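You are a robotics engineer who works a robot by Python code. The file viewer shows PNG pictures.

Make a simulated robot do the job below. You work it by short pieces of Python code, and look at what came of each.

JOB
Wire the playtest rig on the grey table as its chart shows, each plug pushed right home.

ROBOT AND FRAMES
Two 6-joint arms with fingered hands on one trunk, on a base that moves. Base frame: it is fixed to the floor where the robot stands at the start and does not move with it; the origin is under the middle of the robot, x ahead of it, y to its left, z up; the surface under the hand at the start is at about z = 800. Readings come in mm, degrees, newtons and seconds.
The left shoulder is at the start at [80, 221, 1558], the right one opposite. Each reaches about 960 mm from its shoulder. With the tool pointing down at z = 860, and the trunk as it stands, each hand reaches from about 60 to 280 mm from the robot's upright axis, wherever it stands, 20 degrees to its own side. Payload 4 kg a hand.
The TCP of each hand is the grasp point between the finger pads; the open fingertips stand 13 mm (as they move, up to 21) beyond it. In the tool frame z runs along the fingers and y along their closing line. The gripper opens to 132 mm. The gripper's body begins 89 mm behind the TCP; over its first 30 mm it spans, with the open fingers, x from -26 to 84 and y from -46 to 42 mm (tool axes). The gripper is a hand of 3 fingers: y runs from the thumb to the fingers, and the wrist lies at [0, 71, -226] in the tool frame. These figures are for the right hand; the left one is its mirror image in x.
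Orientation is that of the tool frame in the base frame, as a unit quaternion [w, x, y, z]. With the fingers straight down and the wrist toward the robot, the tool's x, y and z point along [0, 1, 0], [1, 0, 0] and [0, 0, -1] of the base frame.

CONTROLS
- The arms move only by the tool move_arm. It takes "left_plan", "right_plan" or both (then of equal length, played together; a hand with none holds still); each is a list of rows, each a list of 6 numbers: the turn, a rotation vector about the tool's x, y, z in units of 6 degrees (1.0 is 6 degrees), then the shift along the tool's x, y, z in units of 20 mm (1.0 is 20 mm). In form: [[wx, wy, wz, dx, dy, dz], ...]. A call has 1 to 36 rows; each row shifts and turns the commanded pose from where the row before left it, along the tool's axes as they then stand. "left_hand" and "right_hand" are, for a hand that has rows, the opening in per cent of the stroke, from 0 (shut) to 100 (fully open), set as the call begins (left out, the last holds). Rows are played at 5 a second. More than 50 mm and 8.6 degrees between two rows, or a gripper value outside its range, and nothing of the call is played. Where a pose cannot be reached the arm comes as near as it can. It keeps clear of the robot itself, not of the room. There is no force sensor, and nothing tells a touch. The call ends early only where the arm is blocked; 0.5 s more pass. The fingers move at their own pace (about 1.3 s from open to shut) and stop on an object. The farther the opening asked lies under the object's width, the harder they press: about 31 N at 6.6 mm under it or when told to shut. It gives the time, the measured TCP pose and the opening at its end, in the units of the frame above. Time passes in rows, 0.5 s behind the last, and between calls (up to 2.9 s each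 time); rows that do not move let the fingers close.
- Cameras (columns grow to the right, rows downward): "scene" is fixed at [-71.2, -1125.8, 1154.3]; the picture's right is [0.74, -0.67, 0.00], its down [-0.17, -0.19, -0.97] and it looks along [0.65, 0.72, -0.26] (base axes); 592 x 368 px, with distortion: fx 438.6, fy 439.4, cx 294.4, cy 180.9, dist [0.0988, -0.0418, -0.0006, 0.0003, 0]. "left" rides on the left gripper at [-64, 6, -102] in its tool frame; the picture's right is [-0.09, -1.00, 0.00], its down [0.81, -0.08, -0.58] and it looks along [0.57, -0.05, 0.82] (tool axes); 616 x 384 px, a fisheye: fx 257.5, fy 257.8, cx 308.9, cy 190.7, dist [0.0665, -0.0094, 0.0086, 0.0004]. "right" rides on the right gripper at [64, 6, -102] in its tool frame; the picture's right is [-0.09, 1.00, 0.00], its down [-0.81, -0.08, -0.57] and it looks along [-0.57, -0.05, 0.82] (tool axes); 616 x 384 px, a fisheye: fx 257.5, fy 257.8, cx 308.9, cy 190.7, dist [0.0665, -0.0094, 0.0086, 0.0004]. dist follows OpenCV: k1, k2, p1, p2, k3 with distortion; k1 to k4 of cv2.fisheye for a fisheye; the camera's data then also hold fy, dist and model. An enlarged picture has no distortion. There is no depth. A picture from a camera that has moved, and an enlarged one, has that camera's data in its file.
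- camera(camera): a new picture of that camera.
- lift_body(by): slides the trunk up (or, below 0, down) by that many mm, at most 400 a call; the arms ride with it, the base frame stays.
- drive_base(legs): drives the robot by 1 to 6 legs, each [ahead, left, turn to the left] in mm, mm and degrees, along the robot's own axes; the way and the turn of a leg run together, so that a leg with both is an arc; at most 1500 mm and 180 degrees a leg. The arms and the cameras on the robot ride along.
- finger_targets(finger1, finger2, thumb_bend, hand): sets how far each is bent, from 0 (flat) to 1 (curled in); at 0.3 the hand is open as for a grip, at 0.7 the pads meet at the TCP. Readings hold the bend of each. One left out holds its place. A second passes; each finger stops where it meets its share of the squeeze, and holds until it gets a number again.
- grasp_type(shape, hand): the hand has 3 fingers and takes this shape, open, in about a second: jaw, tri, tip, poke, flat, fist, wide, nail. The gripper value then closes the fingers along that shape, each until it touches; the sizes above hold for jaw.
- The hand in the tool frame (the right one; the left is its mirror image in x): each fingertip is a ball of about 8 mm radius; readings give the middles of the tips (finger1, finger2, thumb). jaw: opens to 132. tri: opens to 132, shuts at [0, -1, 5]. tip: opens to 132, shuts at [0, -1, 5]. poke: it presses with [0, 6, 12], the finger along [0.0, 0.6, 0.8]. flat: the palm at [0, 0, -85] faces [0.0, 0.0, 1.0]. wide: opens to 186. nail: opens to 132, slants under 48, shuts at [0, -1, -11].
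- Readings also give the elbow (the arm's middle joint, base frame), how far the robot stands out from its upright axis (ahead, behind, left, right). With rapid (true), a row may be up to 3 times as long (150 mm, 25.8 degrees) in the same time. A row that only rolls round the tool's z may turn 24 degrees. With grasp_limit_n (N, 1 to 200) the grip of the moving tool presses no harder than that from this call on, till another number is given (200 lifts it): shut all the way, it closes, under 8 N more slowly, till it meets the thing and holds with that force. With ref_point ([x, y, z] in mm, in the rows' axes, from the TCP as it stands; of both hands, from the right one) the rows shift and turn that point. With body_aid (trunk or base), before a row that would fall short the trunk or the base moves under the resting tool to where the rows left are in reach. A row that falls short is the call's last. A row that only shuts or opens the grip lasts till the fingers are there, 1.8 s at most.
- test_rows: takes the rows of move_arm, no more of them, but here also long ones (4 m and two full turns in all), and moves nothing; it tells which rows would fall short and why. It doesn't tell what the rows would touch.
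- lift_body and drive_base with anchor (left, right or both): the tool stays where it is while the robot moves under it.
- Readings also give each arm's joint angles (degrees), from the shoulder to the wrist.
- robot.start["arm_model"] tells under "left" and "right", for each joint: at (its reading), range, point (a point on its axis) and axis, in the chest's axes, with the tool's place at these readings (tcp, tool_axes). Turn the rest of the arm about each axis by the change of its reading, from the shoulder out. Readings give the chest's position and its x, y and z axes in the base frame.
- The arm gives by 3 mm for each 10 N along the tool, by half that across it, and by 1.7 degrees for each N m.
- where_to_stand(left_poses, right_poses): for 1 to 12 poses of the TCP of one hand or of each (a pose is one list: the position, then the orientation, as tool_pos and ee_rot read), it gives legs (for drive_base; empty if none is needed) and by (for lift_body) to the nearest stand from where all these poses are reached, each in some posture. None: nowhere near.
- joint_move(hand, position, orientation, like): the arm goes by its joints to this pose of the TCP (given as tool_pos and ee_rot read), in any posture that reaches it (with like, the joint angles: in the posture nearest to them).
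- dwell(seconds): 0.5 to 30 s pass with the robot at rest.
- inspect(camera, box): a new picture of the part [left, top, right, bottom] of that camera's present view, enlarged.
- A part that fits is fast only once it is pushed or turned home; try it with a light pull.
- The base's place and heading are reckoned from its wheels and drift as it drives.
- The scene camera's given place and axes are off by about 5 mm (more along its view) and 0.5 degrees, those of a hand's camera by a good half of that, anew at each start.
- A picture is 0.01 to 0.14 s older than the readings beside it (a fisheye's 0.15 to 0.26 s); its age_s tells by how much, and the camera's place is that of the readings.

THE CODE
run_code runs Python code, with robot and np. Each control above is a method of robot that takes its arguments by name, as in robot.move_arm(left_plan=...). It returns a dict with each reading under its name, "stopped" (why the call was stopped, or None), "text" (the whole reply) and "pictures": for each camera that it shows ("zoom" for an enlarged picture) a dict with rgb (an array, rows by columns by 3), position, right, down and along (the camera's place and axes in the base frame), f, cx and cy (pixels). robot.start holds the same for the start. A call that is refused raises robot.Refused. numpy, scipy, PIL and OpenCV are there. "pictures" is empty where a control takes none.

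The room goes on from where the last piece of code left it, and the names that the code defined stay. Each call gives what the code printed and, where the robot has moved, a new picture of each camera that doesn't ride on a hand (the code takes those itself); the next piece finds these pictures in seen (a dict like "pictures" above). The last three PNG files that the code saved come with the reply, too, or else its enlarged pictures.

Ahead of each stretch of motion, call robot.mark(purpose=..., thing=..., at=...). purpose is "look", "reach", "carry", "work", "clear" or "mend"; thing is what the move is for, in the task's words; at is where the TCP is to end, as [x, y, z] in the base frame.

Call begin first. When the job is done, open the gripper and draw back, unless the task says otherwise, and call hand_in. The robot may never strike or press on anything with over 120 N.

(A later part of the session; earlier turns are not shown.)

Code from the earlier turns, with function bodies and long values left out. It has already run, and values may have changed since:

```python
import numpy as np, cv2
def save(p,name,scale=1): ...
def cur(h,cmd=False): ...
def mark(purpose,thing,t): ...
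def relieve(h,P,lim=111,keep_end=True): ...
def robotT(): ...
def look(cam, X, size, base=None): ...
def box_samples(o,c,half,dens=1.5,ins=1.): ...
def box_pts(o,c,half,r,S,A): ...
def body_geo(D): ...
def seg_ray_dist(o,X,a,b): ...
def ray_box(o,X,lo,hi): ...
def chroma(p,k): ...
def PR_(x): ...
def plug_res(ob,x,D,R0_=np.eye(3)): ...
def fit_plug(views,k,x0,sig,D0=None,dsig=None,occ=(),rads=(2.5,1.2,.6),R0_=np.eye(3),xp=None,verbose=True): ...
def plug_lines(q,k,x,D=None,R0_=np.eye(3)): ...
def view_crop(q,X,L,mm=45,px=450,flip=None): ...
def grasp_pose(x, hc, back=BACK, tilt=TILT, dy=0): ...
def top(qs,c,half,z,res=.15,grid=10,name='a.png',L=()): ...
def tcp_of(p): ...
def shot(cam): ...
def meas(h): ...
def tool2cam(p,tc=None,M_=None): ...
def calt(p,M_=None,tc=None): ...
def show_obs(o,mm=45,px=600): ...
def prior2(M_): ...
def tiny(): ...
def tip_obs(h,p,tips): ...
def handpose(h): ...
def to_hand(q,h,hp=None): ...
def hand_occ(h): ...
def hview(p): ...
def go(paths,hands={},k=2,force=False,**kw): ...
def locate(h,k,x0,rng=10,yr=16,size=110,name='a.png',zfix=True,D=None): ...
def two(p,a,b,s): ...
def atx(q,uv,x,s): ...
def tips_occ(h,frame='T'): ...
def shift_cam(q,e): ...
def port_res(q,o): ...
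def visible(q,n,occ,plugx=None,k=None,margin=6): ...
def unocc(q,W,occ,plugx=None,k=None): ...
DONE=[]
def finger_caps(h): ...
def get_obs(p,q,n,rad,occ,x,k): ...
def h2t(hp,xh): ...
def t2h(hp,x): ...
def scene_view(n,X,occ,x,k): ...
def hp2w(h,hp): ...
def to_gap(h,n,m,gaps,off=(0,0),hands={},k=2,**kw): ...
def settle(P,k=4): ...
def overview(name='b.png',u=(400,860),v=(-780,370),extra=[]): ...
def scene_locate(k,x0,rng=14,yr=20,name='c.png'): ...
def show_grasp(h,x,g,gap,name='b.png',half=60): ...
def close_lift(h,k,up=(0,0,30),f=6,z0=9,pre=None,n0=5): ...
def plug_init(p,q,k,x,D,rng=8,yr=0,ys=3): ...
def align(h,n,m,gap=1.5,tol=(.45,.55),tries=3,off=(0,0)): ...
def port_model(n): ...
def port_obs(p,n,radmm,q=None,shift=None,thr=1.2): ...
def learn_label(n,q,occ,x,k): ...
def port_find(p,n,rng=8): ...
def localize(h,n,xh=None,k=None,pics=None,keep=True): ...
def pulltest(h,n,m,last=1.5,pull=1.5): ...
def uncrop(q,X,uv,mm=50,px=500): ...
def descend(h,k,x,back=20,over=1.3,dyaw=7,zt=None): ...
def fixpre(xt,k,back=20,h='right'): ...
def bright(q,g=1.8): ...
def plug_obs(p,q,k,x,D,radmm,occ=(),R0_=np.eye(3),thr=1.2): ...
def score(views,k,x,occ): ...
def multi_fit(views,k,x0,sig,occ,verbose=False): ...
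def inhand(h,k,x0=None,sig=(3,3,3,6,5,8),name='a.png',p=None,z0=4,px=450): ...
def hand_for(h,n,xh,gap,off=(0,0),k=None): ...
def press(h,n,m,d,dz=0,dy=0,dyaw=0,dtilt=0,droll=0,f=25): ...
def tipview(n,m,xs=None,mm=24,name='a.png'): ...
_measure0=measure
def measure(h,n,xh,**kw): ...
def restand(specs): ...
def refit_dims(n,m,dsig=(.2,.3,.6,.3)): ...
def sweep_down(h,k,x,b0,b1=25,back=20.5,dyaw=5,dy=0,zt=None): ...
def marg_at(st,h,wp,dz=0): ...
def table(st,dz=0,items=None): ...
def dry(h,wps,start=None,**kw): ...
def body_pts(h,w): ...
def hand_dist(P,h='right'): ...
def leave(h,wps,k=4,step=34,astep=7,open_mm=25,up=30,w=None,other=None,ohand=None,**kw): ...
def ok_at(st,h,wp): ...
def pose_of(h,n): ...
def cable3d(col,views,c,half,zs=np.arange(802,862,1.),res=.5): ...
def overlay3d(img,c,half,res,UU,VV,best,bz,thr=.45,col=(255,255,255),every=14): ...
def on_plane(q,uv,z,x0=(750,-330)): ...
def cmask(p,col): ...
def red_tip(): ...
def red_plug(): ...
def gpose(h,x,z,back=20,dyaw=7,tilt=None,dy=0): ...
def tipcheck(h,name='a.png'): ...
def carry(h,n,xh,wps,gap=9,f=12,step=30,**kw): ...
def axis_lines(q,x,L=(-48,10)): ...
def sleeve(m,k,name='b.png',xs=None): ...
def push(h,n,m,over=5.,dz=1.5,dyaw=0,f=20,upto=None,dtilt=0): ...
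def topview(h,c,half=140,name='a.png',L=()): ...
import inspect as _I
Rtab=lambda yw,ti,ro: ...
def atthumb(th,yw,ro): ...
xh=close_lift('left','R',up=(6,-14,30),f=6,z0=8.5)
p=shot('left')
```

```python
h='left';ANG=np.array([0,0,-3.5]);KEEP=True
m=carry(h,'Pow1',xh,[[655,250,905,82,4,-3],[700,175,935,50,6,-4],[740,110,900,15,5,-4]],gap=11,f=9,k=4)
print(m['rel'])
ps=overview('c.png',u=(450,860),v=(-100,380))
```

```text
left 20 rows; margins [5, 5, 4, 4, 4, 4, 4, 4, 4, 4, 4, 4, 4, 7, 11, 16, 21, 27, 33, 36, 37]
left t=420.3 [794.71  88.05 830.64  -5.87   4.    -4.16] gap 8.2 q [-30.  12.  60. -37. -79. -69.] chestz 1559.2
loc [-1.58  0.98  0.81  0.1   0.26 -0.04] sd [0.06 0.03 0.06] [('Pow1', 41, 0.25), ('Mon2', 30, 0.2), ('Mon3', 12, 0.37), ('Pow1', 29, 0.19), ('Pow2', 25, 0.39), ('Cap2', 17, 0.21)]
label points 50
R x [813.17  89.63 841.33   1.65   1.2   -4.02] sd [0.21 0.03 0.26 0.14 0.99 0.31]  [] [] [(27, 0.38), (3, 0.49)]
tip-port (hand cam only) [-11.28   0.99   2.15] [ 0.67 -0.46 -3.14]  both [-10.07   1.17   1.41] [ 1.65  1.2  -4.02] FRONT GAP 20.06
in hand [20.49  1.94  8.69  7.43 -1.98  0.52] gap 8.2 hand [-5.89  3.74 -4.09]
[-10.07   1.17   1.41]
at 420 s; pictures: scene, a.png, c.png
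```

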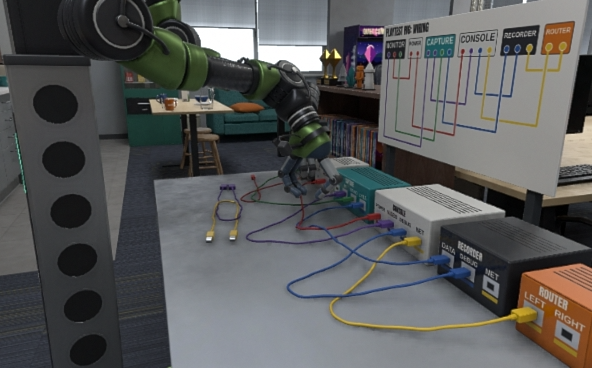

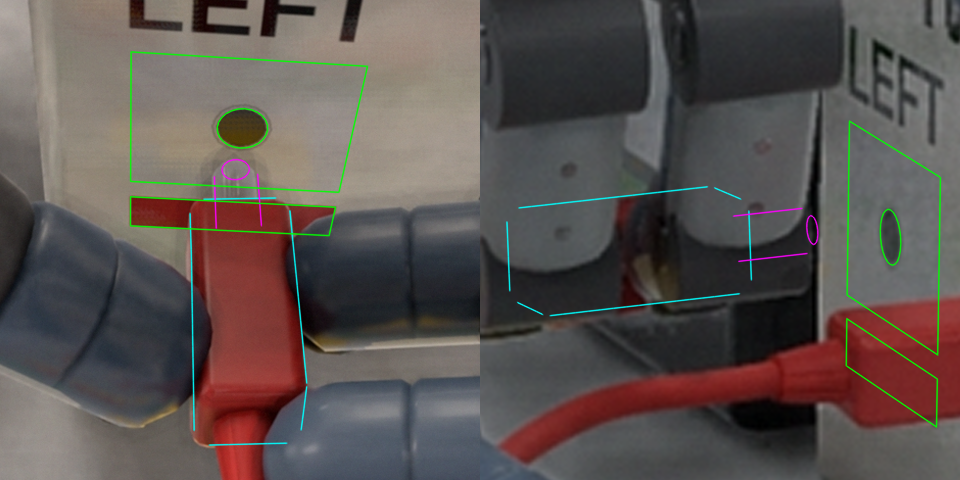

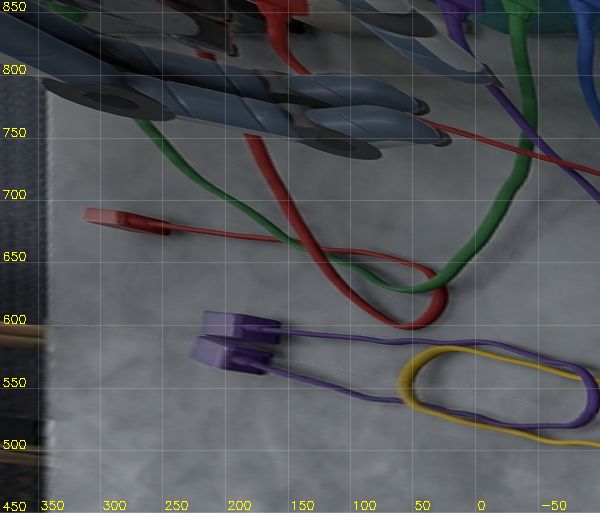

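```python
m,ok=align(h,'Pow1',m);print(ok,m['rel']);tipview('Pow1',m,name='b.png')
```

```text
left t=422.3 [801.95  89.12 829.88  -7.68   2.72  -3.98] gap 8.2 q [-29.  14.  57. -37. -78. -71.] chestz 1559.1
loc [-0.9   0.51  1.11  0.16  0.15  0.08] sd [0.05 0.02 0.04] [('Pow1', 72, 0.12), ('Mon2', 15, 0.3), ('Mon3', 19, 0.15), ('Pow1', 58, 0.19), ('Pow2', 13, 0.22), ('Cap1', 6, 0.23), ('Cap2', 13, 0.21)]
R x [821.24  89.46 840.35  -0.29  -0.62  -3.81] sd [0.22 0.03 0.25 0.13 0.81 0.35]  [] [] [(29, 0.33), (2, 0.28)]
tip-port (hand cam only) [-2.01  0.64  0.34] [-0.29 -0.08 -3.63]  both [-1.99  0.65  0.11] [-0.29 -0.62 -3.81] FRONT GAP 11.99
in hand [20.45  1.87  8.58  7.33 -2.66  0.33] gap 8.2 hand [-7.58  2.55 -3.84]
left t=423.3 [802.67  88.21 830.06  -7.27   3.29  -3.55] gap 8.2 q [-29.  14.  57. -37. -78. -70.] chestz 1559.1
loc [-1.34  1.61  0.51  0.14  0.11  0.13] sd [0.05 0.02 0.04] [('Pow1', 72, 0.09), ('Mon2', 21, 0.18), ('Mon3', 22, 0.13), ('Pow1', 60, 0.23), ('Pow2', 14, 0.4), ('Cap1', 6, 0.32), ('Cap2', 9, 0.24)]
R x [821.98  89.74 839.73   0.33   0.73  -2.7 ] sd [0.27 0.04 0.35 0.19 1.29 0.39]  [] [] [(28, 0.36), (3, 0.49)]
tip-port (hand cam only) [-1.79  1.02  0.03] [ 0.11 -0.06 -3.25]  both [-1.25  1.03 -0.27] [ 0.33  0.73 -2.7 ] FRONT GAP 11.25
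in hand [20.98  1.95  8.13  7.42 -1.96  1.1 ] gap 8.2 hand [-7.14  3.17 -3.42]
left t=424.4 [803.47  87.41 830.48  -7.21   2.55  -4.45] gap 8.2 q [-29.  15.  57. -36. -78. -71.] chestz 1559.2
loc [-2.05  1.06  0.64  0.13  0.07  0.12] sd [0.05 0.02 0.04] [('Pow1', 67, 0.09), ('Mon2', 20, 0.13), ('Mon3', 25, 0.13), ('Pow1', 55, 0.19), ('Pow2', 18, 0.38), ('Cap1', 6, 0.24), ('Cap2', 11, 0.19)]
R x [822.08  88.57 840.57   1.18   4.48  -4.02] sd [0.26 0.05 0.36 0.21 1.03 0.41]  [] [] [(24, 0.22), (9, 0.37)]
tip-port (hand cam only) [-1.08 -0.21 -0.16] [ 0.31 -0.15 -3.7 ]  both [-1.18  0.01  1.22] [ 1.18  4.48 -4.02] FRONT GAP 11.15
in hand [20.88  1.95  8.73  7.89  2.65  0.61] gap 8.2 hand [-7.09  2.46 -4.32]
False [-1.18  0.01  1.22]
at 424 s; pictures: scene, a.png, b.png
```

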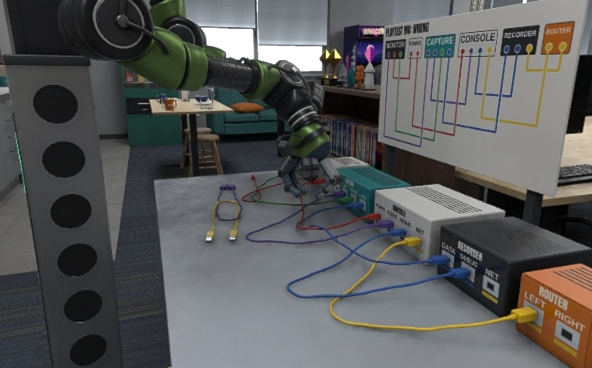

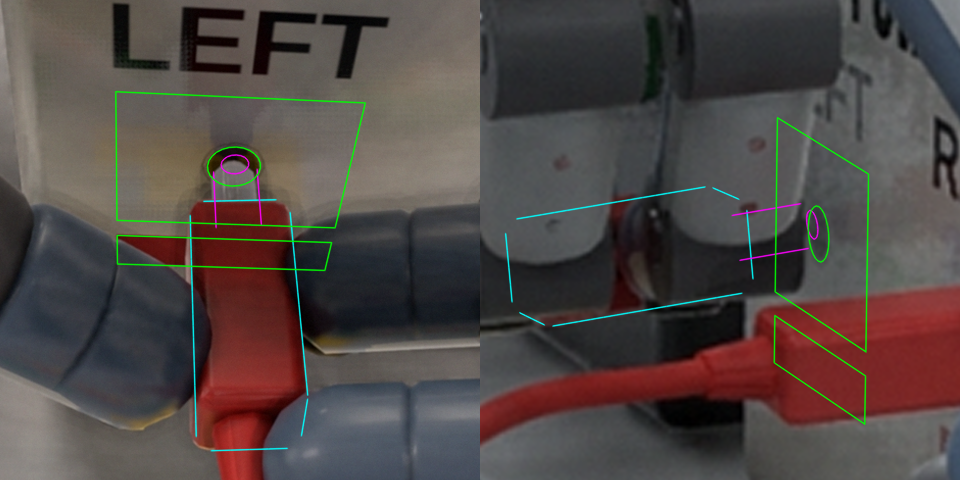

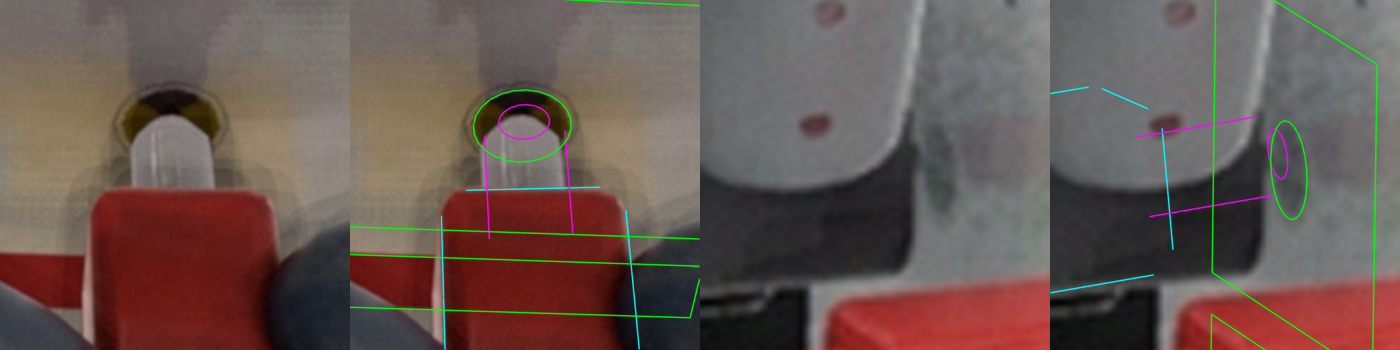

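```python
m['rel']=np.array([-1.1,-.2,0.]);m['xh']=np.array([20.6,1.9,8.4,7.4,-2.2,.6])
m=push(h,'Pow1',m,over=6.5,dz=1.0,dyaw=0,f=15);tipview('Pow1',m,name='b.png')
```

```text
left t=426.5 [814.86  88.56 829.37  -7.15   2.29  -4.49] gap 7.0 q [-29.  18.  53. -37. -77. -71.] chestz 1558.5
loc [-1.69  0.53  1.66  0.27 -0.05  0.07] sd [0.05 0.02 0.04] [('Pow1', 49, 0.09), ('Mon3', 44, 0.13), ('Pow1', 39, 0.13), ('Cap1', 26, 0.06)]
R x [833.19  88.94 839.82   0.35   2.23   3.43] sd [0.09 0.02 0.12 0.09 0.35 0.25]  [] [] [(30, 0.22), (11, 0.36)]
tip-port (hand cam only) [ 9.46  0.16 -0.17] [ 0.26 -0.58 -1.37]  both [9.95 0.21 0.08] [0.35 2.23 3.43] FRONT GAP 0.04
in hand [20.23  1.67  8.14  7.24  0.49  7.9 ] gap 7.0 hand [-7.09  2.3  -4.22]
>>> gap with the plug on the port axis 0.35 [0.29 2.28 3.21]
deflection [-5.85  0.45 -1.11  0.   -0.16  0.11]
at 427 s; pictures: scene, a.png, b.png
```

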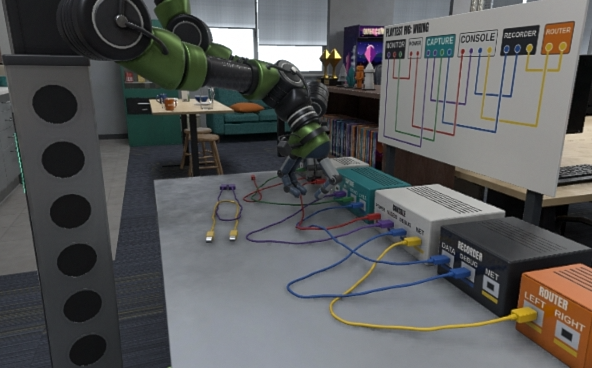

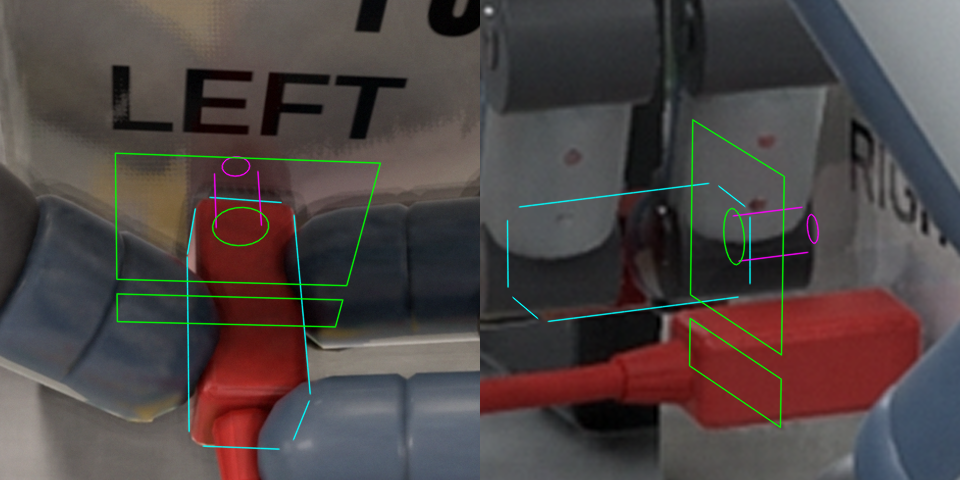

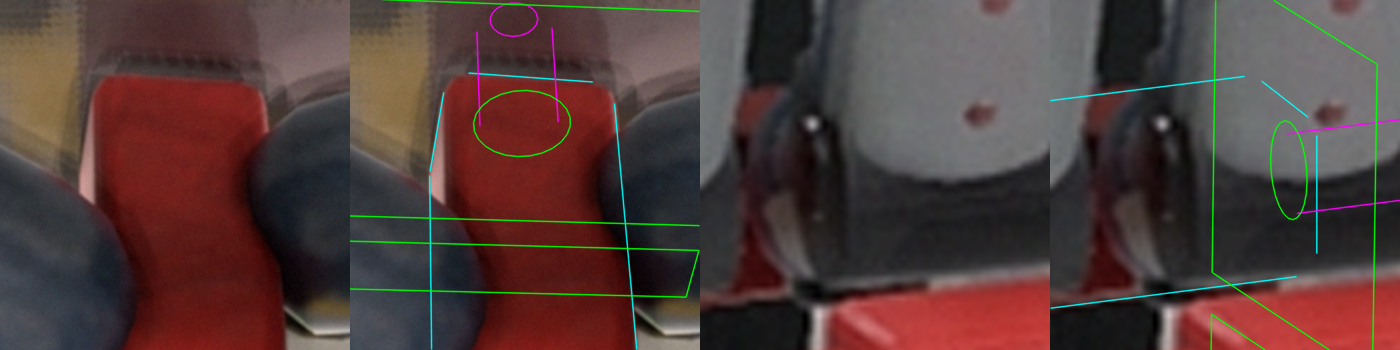

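```python
m=press(h,'Pow1',m,2.0,f=15)
m=pulltest(h,'Pow1',m,last=0,pull=2);tipview('Pow1',m,name='b.png')
```

```text
left t=427.6 [814.99  88.64 829.03  -7.19   2.26  -4.47] gap 7.1 q [-28.  18.  52. -37. -76. -71.] chestz 1557.6
loc [-1.7   0.57  1.62  0.27 -0.06  0.06] sd [0.05 0.02 0.04] [('Pow1', 48, 0.09), ('Mon3', 44, 0.14), ('Pow1', 38, 0.16), ('Cap1', 29, 0.05)]
R x [833.23  88.99 839.84   0.3    2.94   3.67] sd [0.08 0.03 0.12 0.1  0.36 0.27]  [] [] [(28, 0.32), (11, 0.23)]
tip-port (hand cam only) [9.91 0.26 0.1 ] [0.25 2.21 3.45]  both [9.99 0.25 0.22] [0.3  2.94 3.67] FRONT GAP -0.00
in hand [20.17  1.57  8.54  7.17  1.22  8.13] gap 7.1 hand [-7.12  2.28 -4.2 ]
>>> gap with the plug on the port axis 0.35 [0.22 2.38 3.23]
deflection [-7.73  0.57 -1.48 -0.03 -0.18  0.12]
left t=429.2 [814.02  87.23 830.96  -7.2    2.44  -4.5 ] gap 7.0 q [-29.  17.  54. -37. -77. -71.] chestz 1557.5
loc [-1.63  1.81 -0.13  0.2  -0.14  0.14] sd [0.05 0.02 0.04] [('Pow1', 45, 0.08), ('Mon2', 9, 0.06), ('Mon3', 43, 0.13), ('Pow1', 45, 0.21), ('Cap1', 30, 0.04)]
R x [833.15  89.02 839.98   0.35   3.15   3.7 ] sd [0.09 0.02 0.12 0.09 0.4  0.27]  [] [] [(30, 0.32), (15, 0.18)]
tip-port (hand cam only) [9.84 0.3  0.4 ] [0.34 2.97 3.53]  both [9.9  0.29 0.39] [0.35 3.15 3.7 ] FRONT GAP 0.08
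in hand [20.99  1.84  8.41  7.14  1.15  8.28] gap 7.0 hand [-7.06  2.56 -4.28]
>>> gap with the plug on the port axis 0.31 [0.2  2.29 3.3 ]
deflection [ 1.11 -0.18  0.15  0.03  0.1   0.04]
at 429 s; pictures: scene, a.png, b.png
```

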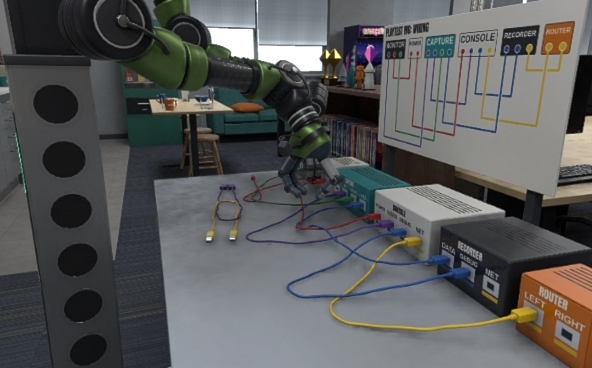

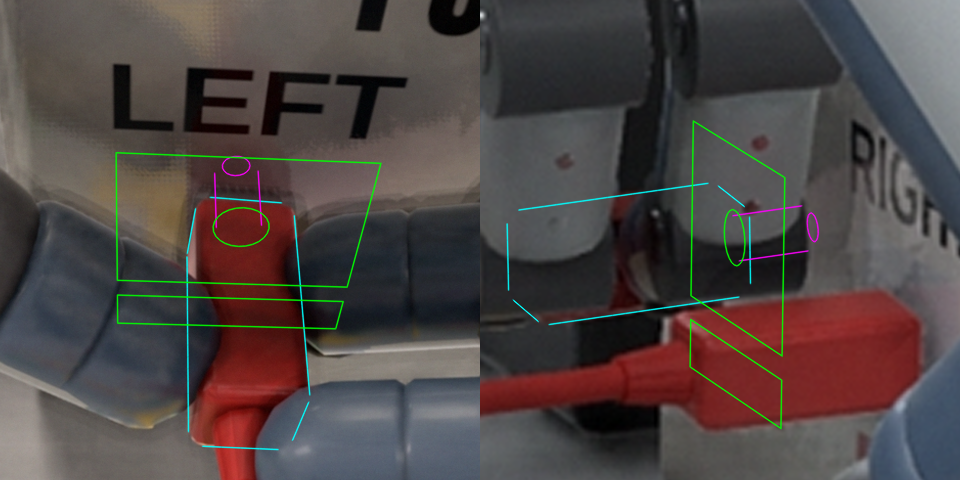

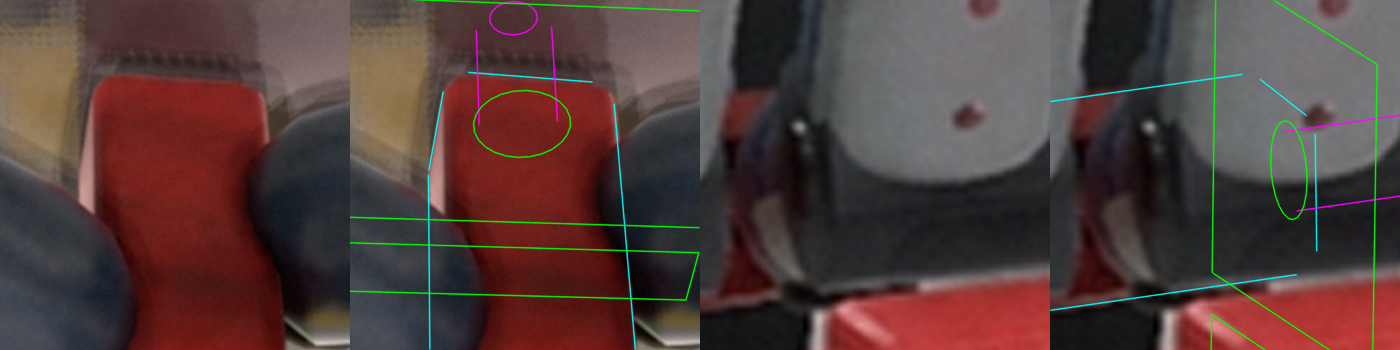

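```python
DONE.append('Pow1')
xb=scene_locate('R',[682,275,82],name='c.png');print(xb)
h='left';GTILT=6.5;g=gpose(h,xb,826,19,3.5)
print(marg_at(robotT(),h,g),marg_at(robotT(),h,gpose(h,xb,797,19,3.5)))
wl=[[765,120,880,12,5,-3],[715,200,868,52,6,-2.5],g]
print(dry(h,[cur(h,True)+[-16,0,40,0,0,0]]+wl))
mark('reach','red plug',g)
leave(h,wl,open_mm=21.7,w=11.7)
x,im=locate('left','R',xb,6,8);print(x)
show_grasp('left',x,gpose('left',x,798,19,3.5),21.7)
```

```text
R x [680.34 260.94 806.47  77.36  -0.01  -0.14] sd [1.19 5.45 0.3  0.43 0.99 0.75]  [] [] [(34, 0.08)]
[680.34 260.94 806.47  77.36  -0.01  -0.14]
(array([  -6.39,    3.59,   70.34,  -19.76, -106.94,  -21.25]), np.float64(8.061807334897154), np.float64(486.9803413297119), np.float64(630.1142025960769)) (array([  -6.39,    5.9 ,   62.17,  -19.27, -101.42,  -19.23]), np.float64(13.582553941956192), np.float64(486.9803413297119), np.float64(653.4398640535502))
every row is in reach
left fingertips at the last pose, as now bent (base frame): [[714.0, -68.0, 839.0], [730.0, -51.0, 841.0], [705.0, -46.0, 840.0]]
left 15 rows; margins [38, 34, 29, 25, 22, 19, 16, 13, 11, 9, 7, 6, 6, 6, 7, 8]
left t=435.0 [674.58 243.6  828.75  74.     6.35  -2.13] gap 20.9 q [  -6.    2.   72.  -20. -107.  -21.] chestz 1557.9
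R x [685.76 283.01 807.46  82.69  -0.12  -0.28] sd [0.22 0.67 1.05 0.21 0.99 0.93]  [] [] [(18, 0.11)]
[685.76 283.01 807.46  82.69  -0.12  -0.28]
at 435 s; pictures: scene, c.png, a.png, b.png
```

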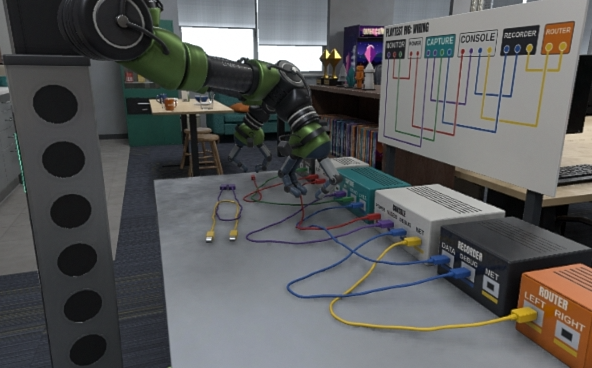

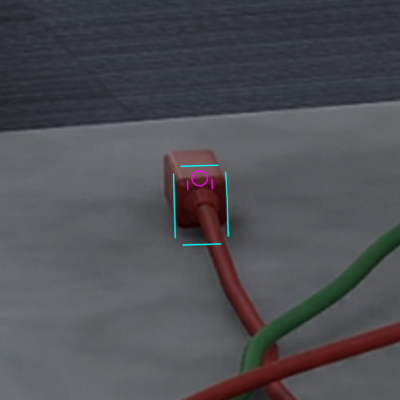

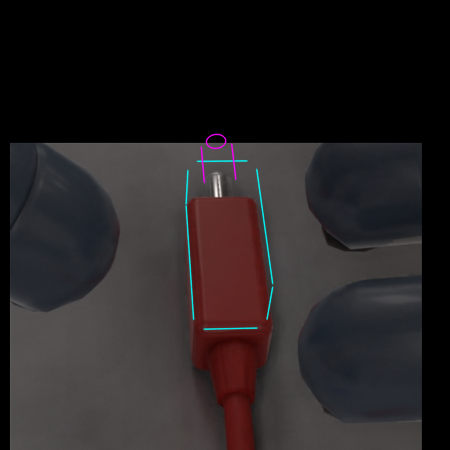

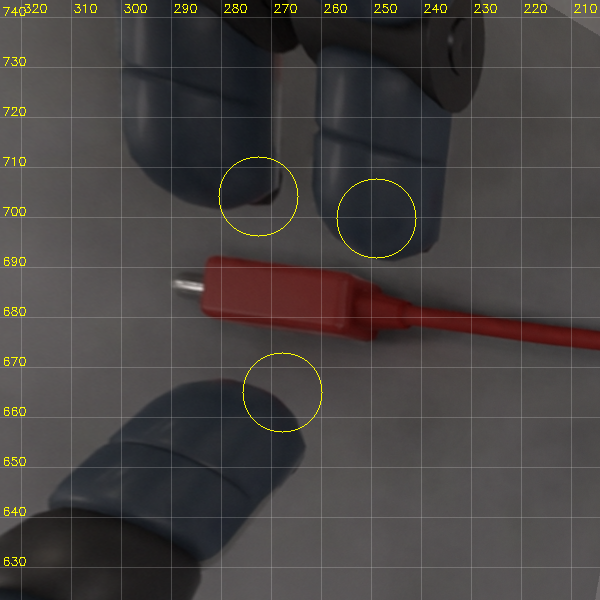

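```python
x,im=locate('left','R',[684.8,275.5,806.4,83,0,0],4,5);print(x)
show_grasp('left',x,gpose('left',x,798,19,3.5),21.7)
topview('left',(620,210),90,'c.png')
```

```text
R x [684.43 276.38 805.77  82.35  -0.62   0.41] sd [0.06 0.25 0.25 0.11 0.58 0.28]  [] [] [(65, 0.09)]
[684.43 276.38 805.77  82.35  -0.62   0.41]
at 435 s; pictures: a.png, b.png, c.png
```

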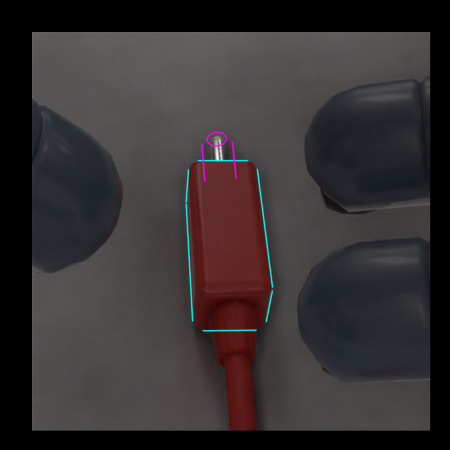

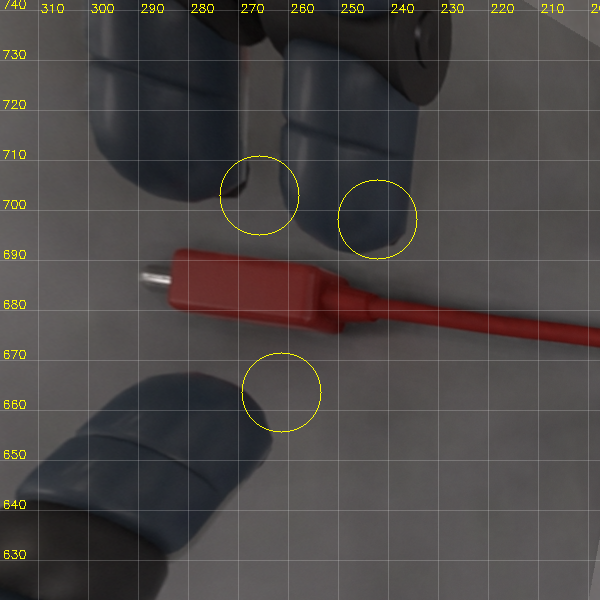

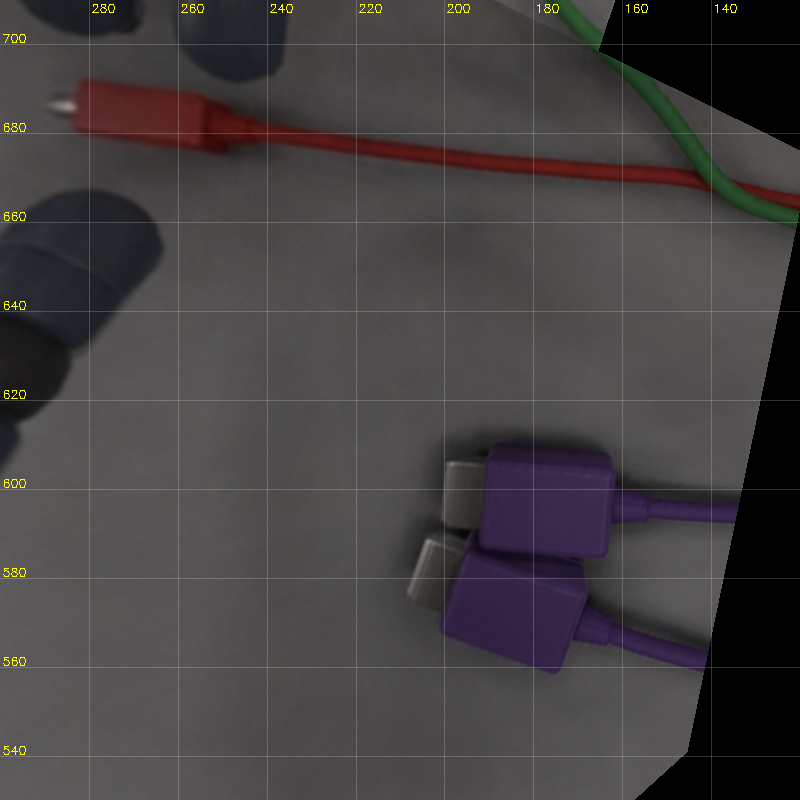

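```python
h='left';xb=x
xt=descend(h,'R',xb,19,over=.7,dyaw=3.5,zt=800.2);print(xt)
```

```text
left 5 rows; margins [7, 8, 9, 11, 12, 13]
left t=437.1 [683.82 260.21 798.28  78.69   6.53  -2.09] gap 21.6 q [  -4.    8.   60.  -18. -102.  -17.] chestz 1557.1
[62] [17.45  2.59  6.2   3.73 -7.9   2.23]
table in hand 0.3496992231485523 [[-11.6, 18.8, -9.7], [11.8, 18.9, -10.8], [0.2, -18.5, -12.5]]
[17.45  2.59  6.2   3.73 -7.9   2.23]
at 437 s; pictures: scene, c.png
```

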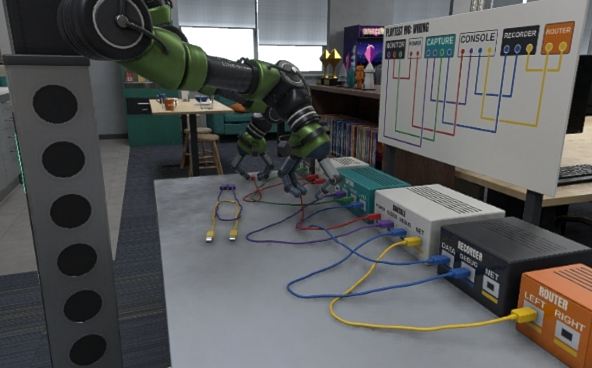

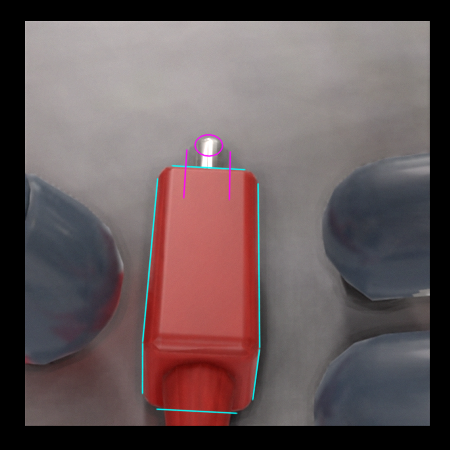

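```python
xh=close_lift('left','R',up=(8,-8,30),f=6,z0=7,pre=(-2.3,1.6,-.2));print(xh)
```

```text
left t=440.3 [687.72 249.64 826.75  78.87   6.51  -2.36] gap 6.5 q [  -5.    6.   68.  -18. -107.  -17.] chestz 1559.0
[[-11.4, 12.0, -10.0], [11.8, 10.9, -11.0], [-0.2, -12.7, -12.7]]
[23, 23, 21, 20, 19, 18, 16] [18.89  1.3   7.4   5.11 -7.25  2.06]
[18.89  1.3   7.4   5.11 -7.25  2.06]
at 440 s; pictures: scene, a.png
```

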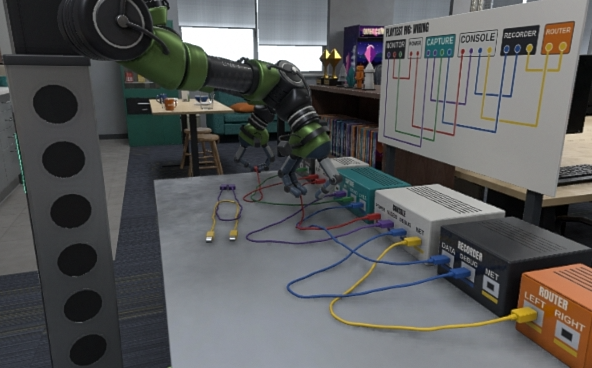

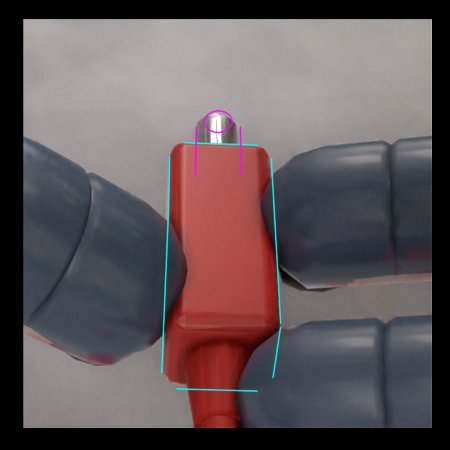

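```python
h='left';ANG=np.array([-1.2,1.2,-2.]);KEEP=True
print(hand_for(h,'Mon2',xh,-10).round(1))
m=carry(h,'Mon2',xh,[[715,244,845,42,8,-3.5]],gap=11,f=9,k=4)
print(m['rel'])
```

```text
[815.3 236.1 829.8  -6.2   8.8  -3.3]
left 16 rows; margins [8, 8, 9, 11, 13, 15, 18, 21, 25, 28, 32, 36, 40, 45, 49, 50, 51]
left t=444.3 [795.49 233.73 827.71  -6.25   8.95  -3.46] gap 6.2 q [-10.   6.  67. -39. -64. -82.] chestz 1559.0
loc [-2.46  0.75  1.07  0.07  0.42  0.09] sd [0.1  0.05 0.07] [('Mon2', 52, 0.22), ('Mon3', 12, 0.15), ('Mon1', 12, 0.14), ('Mon2', 46, 0.15), ('Mon3', 22, 0.2), ('Pow1', 13, 0.21)]
label points 50
R x [812.74 234.64 837.67   0.05   3.27   1.31] sd [0.29 0.03 0.2  0.12 0.71 0.42]  [] [] [(30, 0.22)]
tip-port (hand cam only) [-11.78  -1.06  -1.13] [-0.15  0.99 -0.9 ]  both [-10.17  -1.18  -1.89] [0.05 3.27 1.31] FRONT GAP 20.15
in hand [20.73  1.74  5.95  6.   -4.85  5.62] gap 6.2 hand [-6.14  8.53 -3.44]
[-10.17  -1.18  -1.89]
at 444 s; pictures: scene, a.png
```

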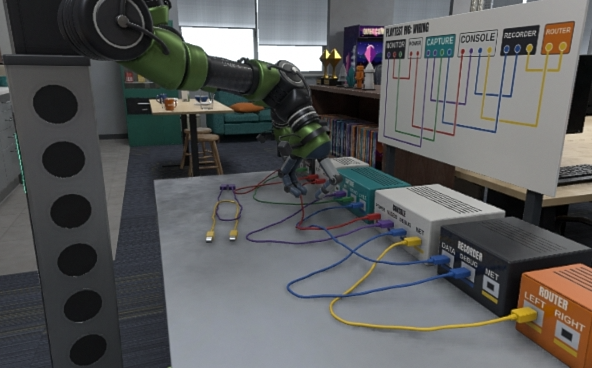

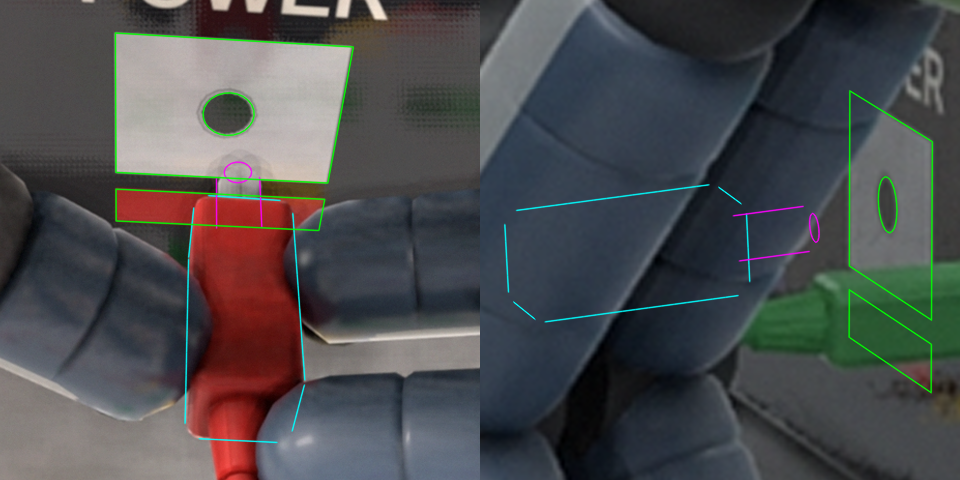

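```python
m['xh']=np.array([20.3,1.72,6.45,6,-6.6,4.]);ANG=np.array([-1.2,1.5,-.5])
print(hand_for(h,'Mon2',m['xh'],1.5).round(1))
m,ok=align(h,'Mon2',m,tries=1);print(ok,m['rel']);tipview('Mon2',m,name='b.png')
```

```text
[802.1 236.1 830.6  -7.1   8.5  -3.6]
left t=445.6 [803.47 236.36 829.75  -7.24   8.84  -3.46] gap 6.2 q [-10.   8.  66. -39. -63. -83.] chestz 1559.0
loc [-1.46 -0.8   0.77  0.    0.29  0.06] sd [0.08 0.02 0.06] [('Mon2', 73, 0.1), ('Mon2', 69, 0.15), ('Mon3', 15, 0.22), ('Pow1', 25, 0.14)]
R x [821.58 235.38 839.51  -1.     2.94   1.08] sd [0.16 0.02 0.11 0.1  0.5  0.29]  [] [] [(30, 0.19), (4, 0.28)]
tip-port (hand cam only) [-1.78 -0.63 -0.03] [-1.13  1.82  0.46]  both [-1.33 -0.65 -0.11] [-1.    2.94  1.08] FRONT GAP 11.32
in hand [20.59  1.72  6.08  5.98 -5.2   5.45] gap 6.2 hand [-7.16  8.55 -3.49]
False [-1.33 -0.65 -0.11]
at 446 s; pictures: scene, a.png, b.png
```

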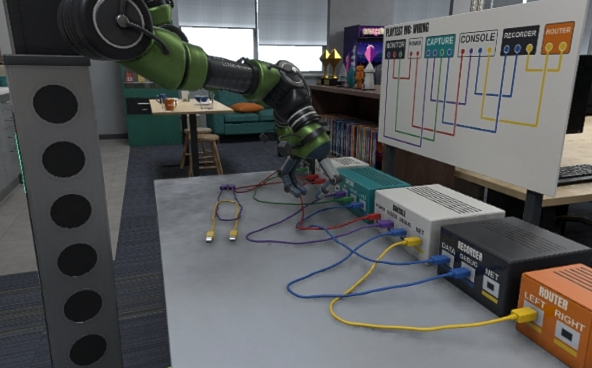

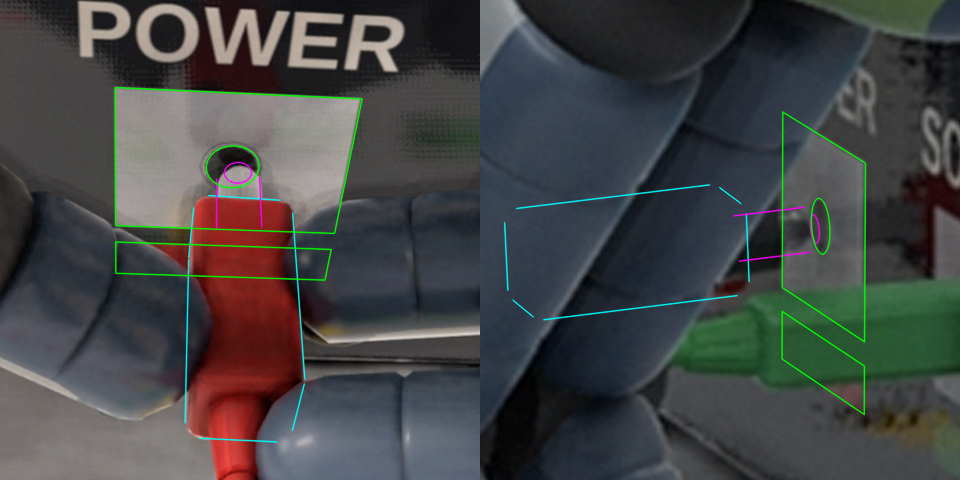

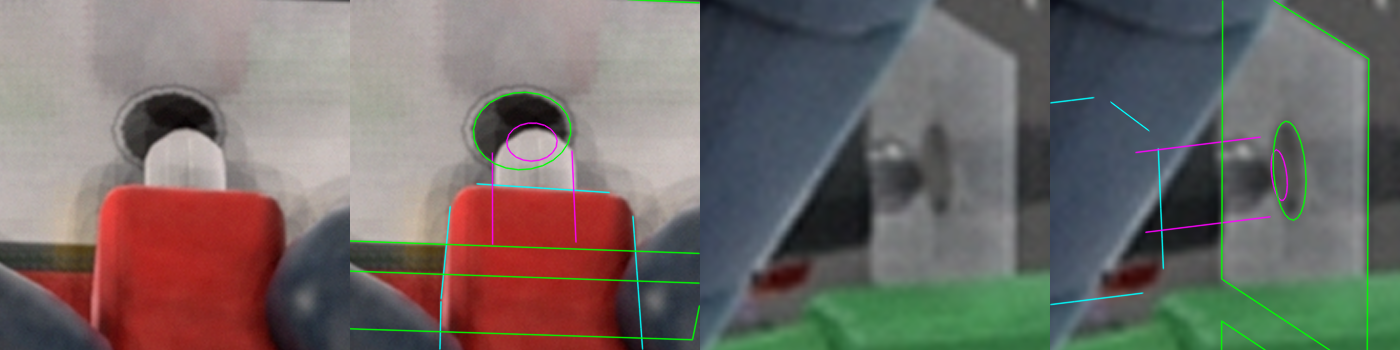

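```python
m['rel']=np.array([-1.6,-.7,-.25])
m=push(h,'Mon2',m,dz=.6,f=9,upto=7);tipview('Mon2',m,name='b.png')
```

```text
left t=447.3 [809.86 236.35 828.69  -7.23   8.94  -3.45] gap 6.2 q [-10.   9.  64. -39. -63. -83.] chestz 1557.5
loc [-1.73  0.59  1.41  0.03  0.29  0.04] sd [0.1  0.02 0.07] [('Mon2', 68, 0.09), ('Mon2', 63, 0.2), ('Pow1', 39, 0.16)]
R x [827.13 236.46 839.31  -1.6    3.06   1.06] sd [0.18 0.02 0.13 0.1  0.55 0.3 ]  [] [] [(32, 0.14), (2, 0.08)]
tip-port (hand cam only) [ 4.31  0.31 -0.36] [-1.57  3.12  1.12]  both [ 4.22  0.31 -0.29] [-1.6   3.06  1.06] FRONT GAP 5.76
in hand [20.11  1.35  6.31  5.39 -5.22  5.31] gap 6.2 hand [-7.18  8.65 -3.45]
>>> gap with the plug on the port axis 6.56 [-1.59  4.73  0.75]
deflection [-2.49  0.73 -1.13 -0.02  0.1   0.04]
at 447 s; pictures: scene, a.png, b.png
```

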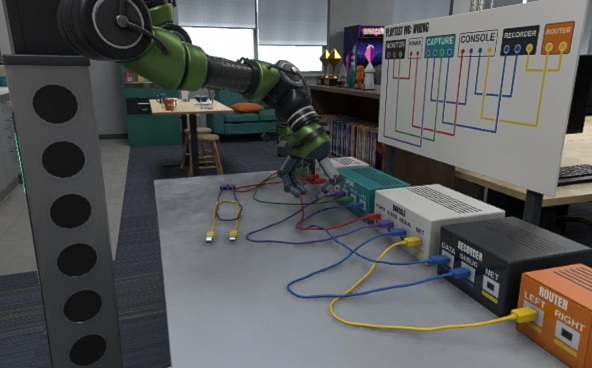

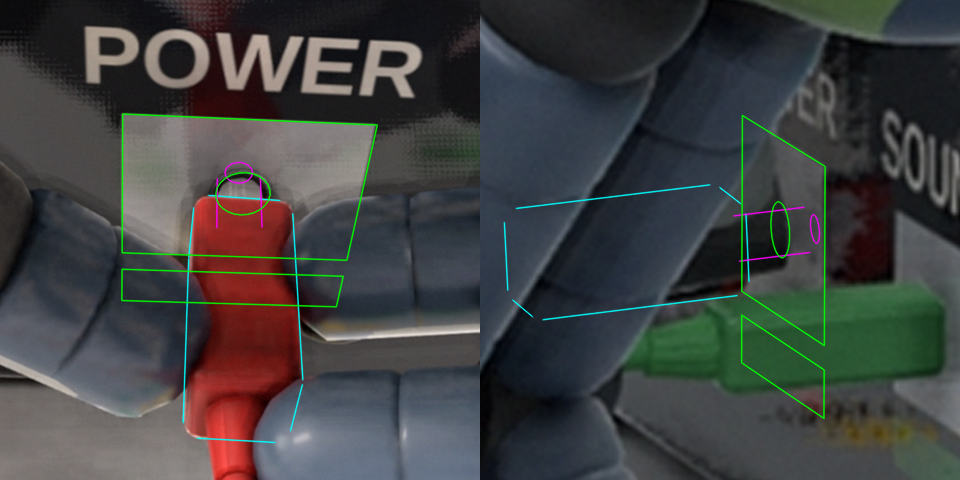

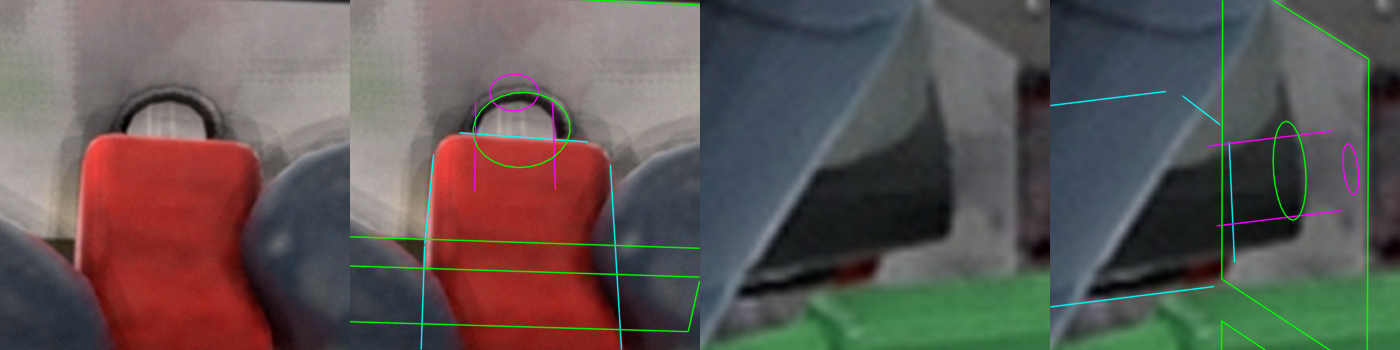

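```python
m=press(h,'Mon2',m,10.,dz=.6,dyaw=-.5,dtilt=.3,f=14);tipview('Mon2',m,name='b.png')
pz=look('scene',np.array([815,236,930.]),110);save(bright(pz,1.5),'c.png',2)
```

```text
left t=449.0 [810.89 237.46 828.51  -7.7    8.74  -3.45] gap 6.3 q [-10.  10.  62. -39. -62. -83.] chestz 1559.5
loc [-0.39 -0.77  0.7  -0.1   0.15  0.04] sd [0.11 0.02 0.07] [('Mon2', 67, 0.09), ('Mon2', 58, 0.13), ('Pow1', 33, 0.13)]
R x [829.17 236.29 839.17  -0.68   4.81   3.36] sd [0.13 0.03 0.11 0.1  0.46 0.29]  [] [] [(31, 0.24), (3, 0.02)]
tip-port (hand cam only) [ 6.76  0.26 -1.07] [-0.76  2.82  3.02]  both [ 6.24  0.29 -0.12] [-0.68  4.81  3.36] FRONT GAP 3.72
in hand [19.87  1.47  7.16  6.65 -3.31  7.9 ] gap 6.3 hand [-7.65  8.6  -3.56]
>>> gap with the plug on the port axis 4.65 [-0.6   6.8   2.98]
deflection [-10.11   0.47  -2.65   0.    -0.26  -0.07]
at 449 s; pictures: scene, a.png, b.png, c.png
```

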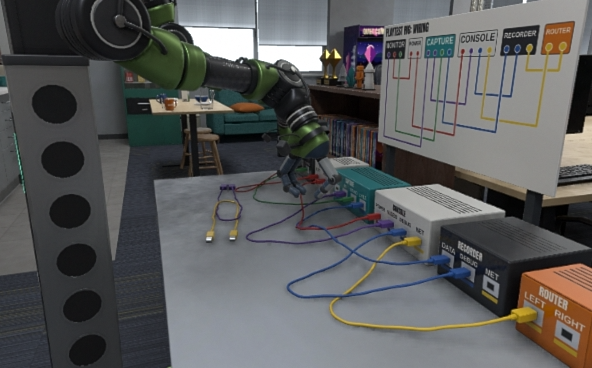

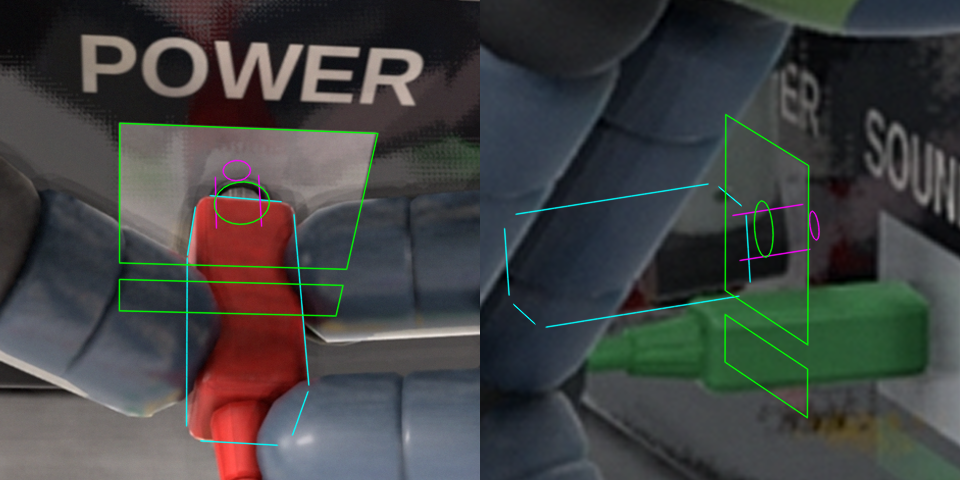

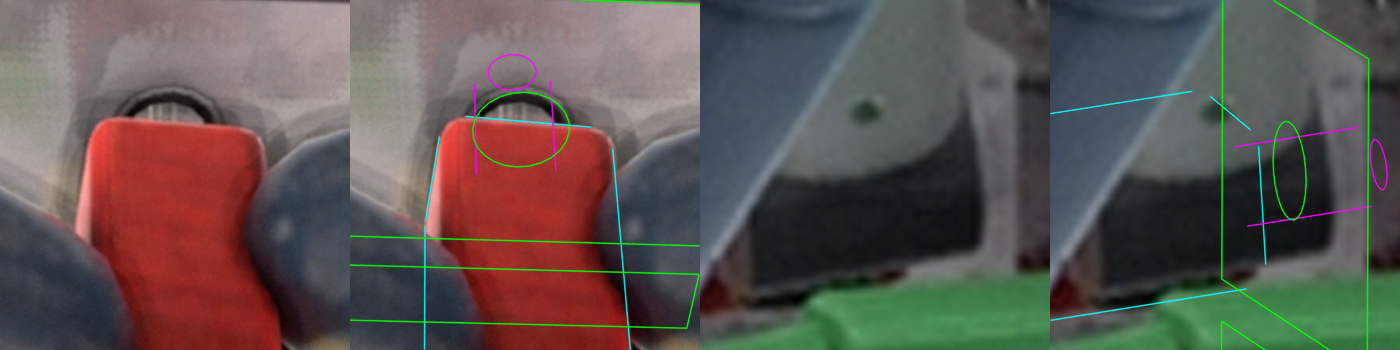

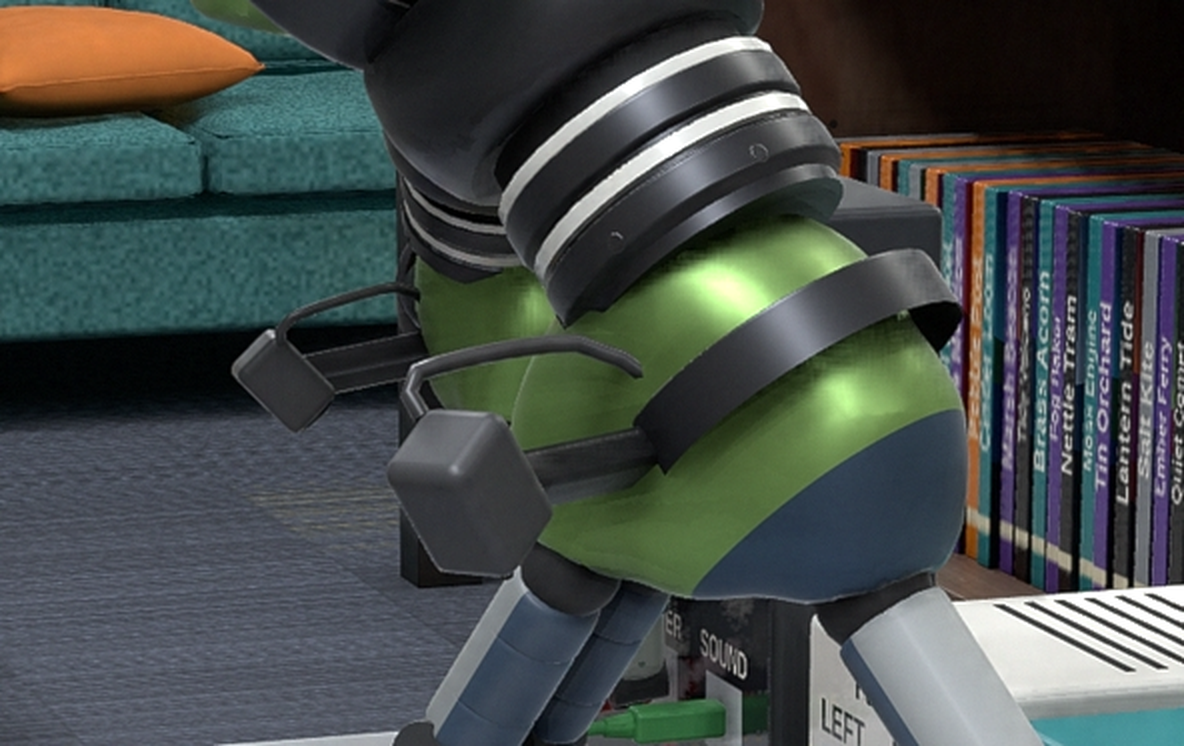

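```python
m=press(h,'Mon2',m,-.5,dz=1.5,dyaw=0,dtilt=-1.0,f=14);tipview('Mon2',m,name='b.png')
```

```text
left t=450.1 [816.76 235.87 829.95  -7.53   7.66  -3.39] gap 6.2 q [-10.  11.  62. -39. -63. -84.] chestz 1557.2
loc [-2.93  0.65  1.03 -0.12  0.08 -0.02] sd [0.08 0.02 0.06] [('Mon2', 64, 0.08), ('Mon1', 8, 0.09), ('Mon2', 60, 0.17), ('Pow1', 32, 0.17)]
R x [832.96 236.2  839.6   -0.3    1.92   3.88] sd [0.11 0.03 0.09 0.09 0.4  0.29]  [] [] [(30, 0.23), (7, 0.18)]
tip-port (hand cam only) [9.25 0.32 1.  ] [-0.24  3.85  3.63]  both [10.06  0.25 -0.2 ] [-0.3   1.92  3.88] FRONT GAP -0.07
in hand [20.    1.67  6.14  7.15 -5.18  8.32] gap 6.2 hand [-7.55  7.6  -3.52]
>>> gap with the plug on the port axis 0.42 [-0.26  3.05  3.75]
deflection [-6.27  0.3  -2.38  0.11 -0.25 -0.03]
at 450 s; pictures: scene, a.png, b.png
```

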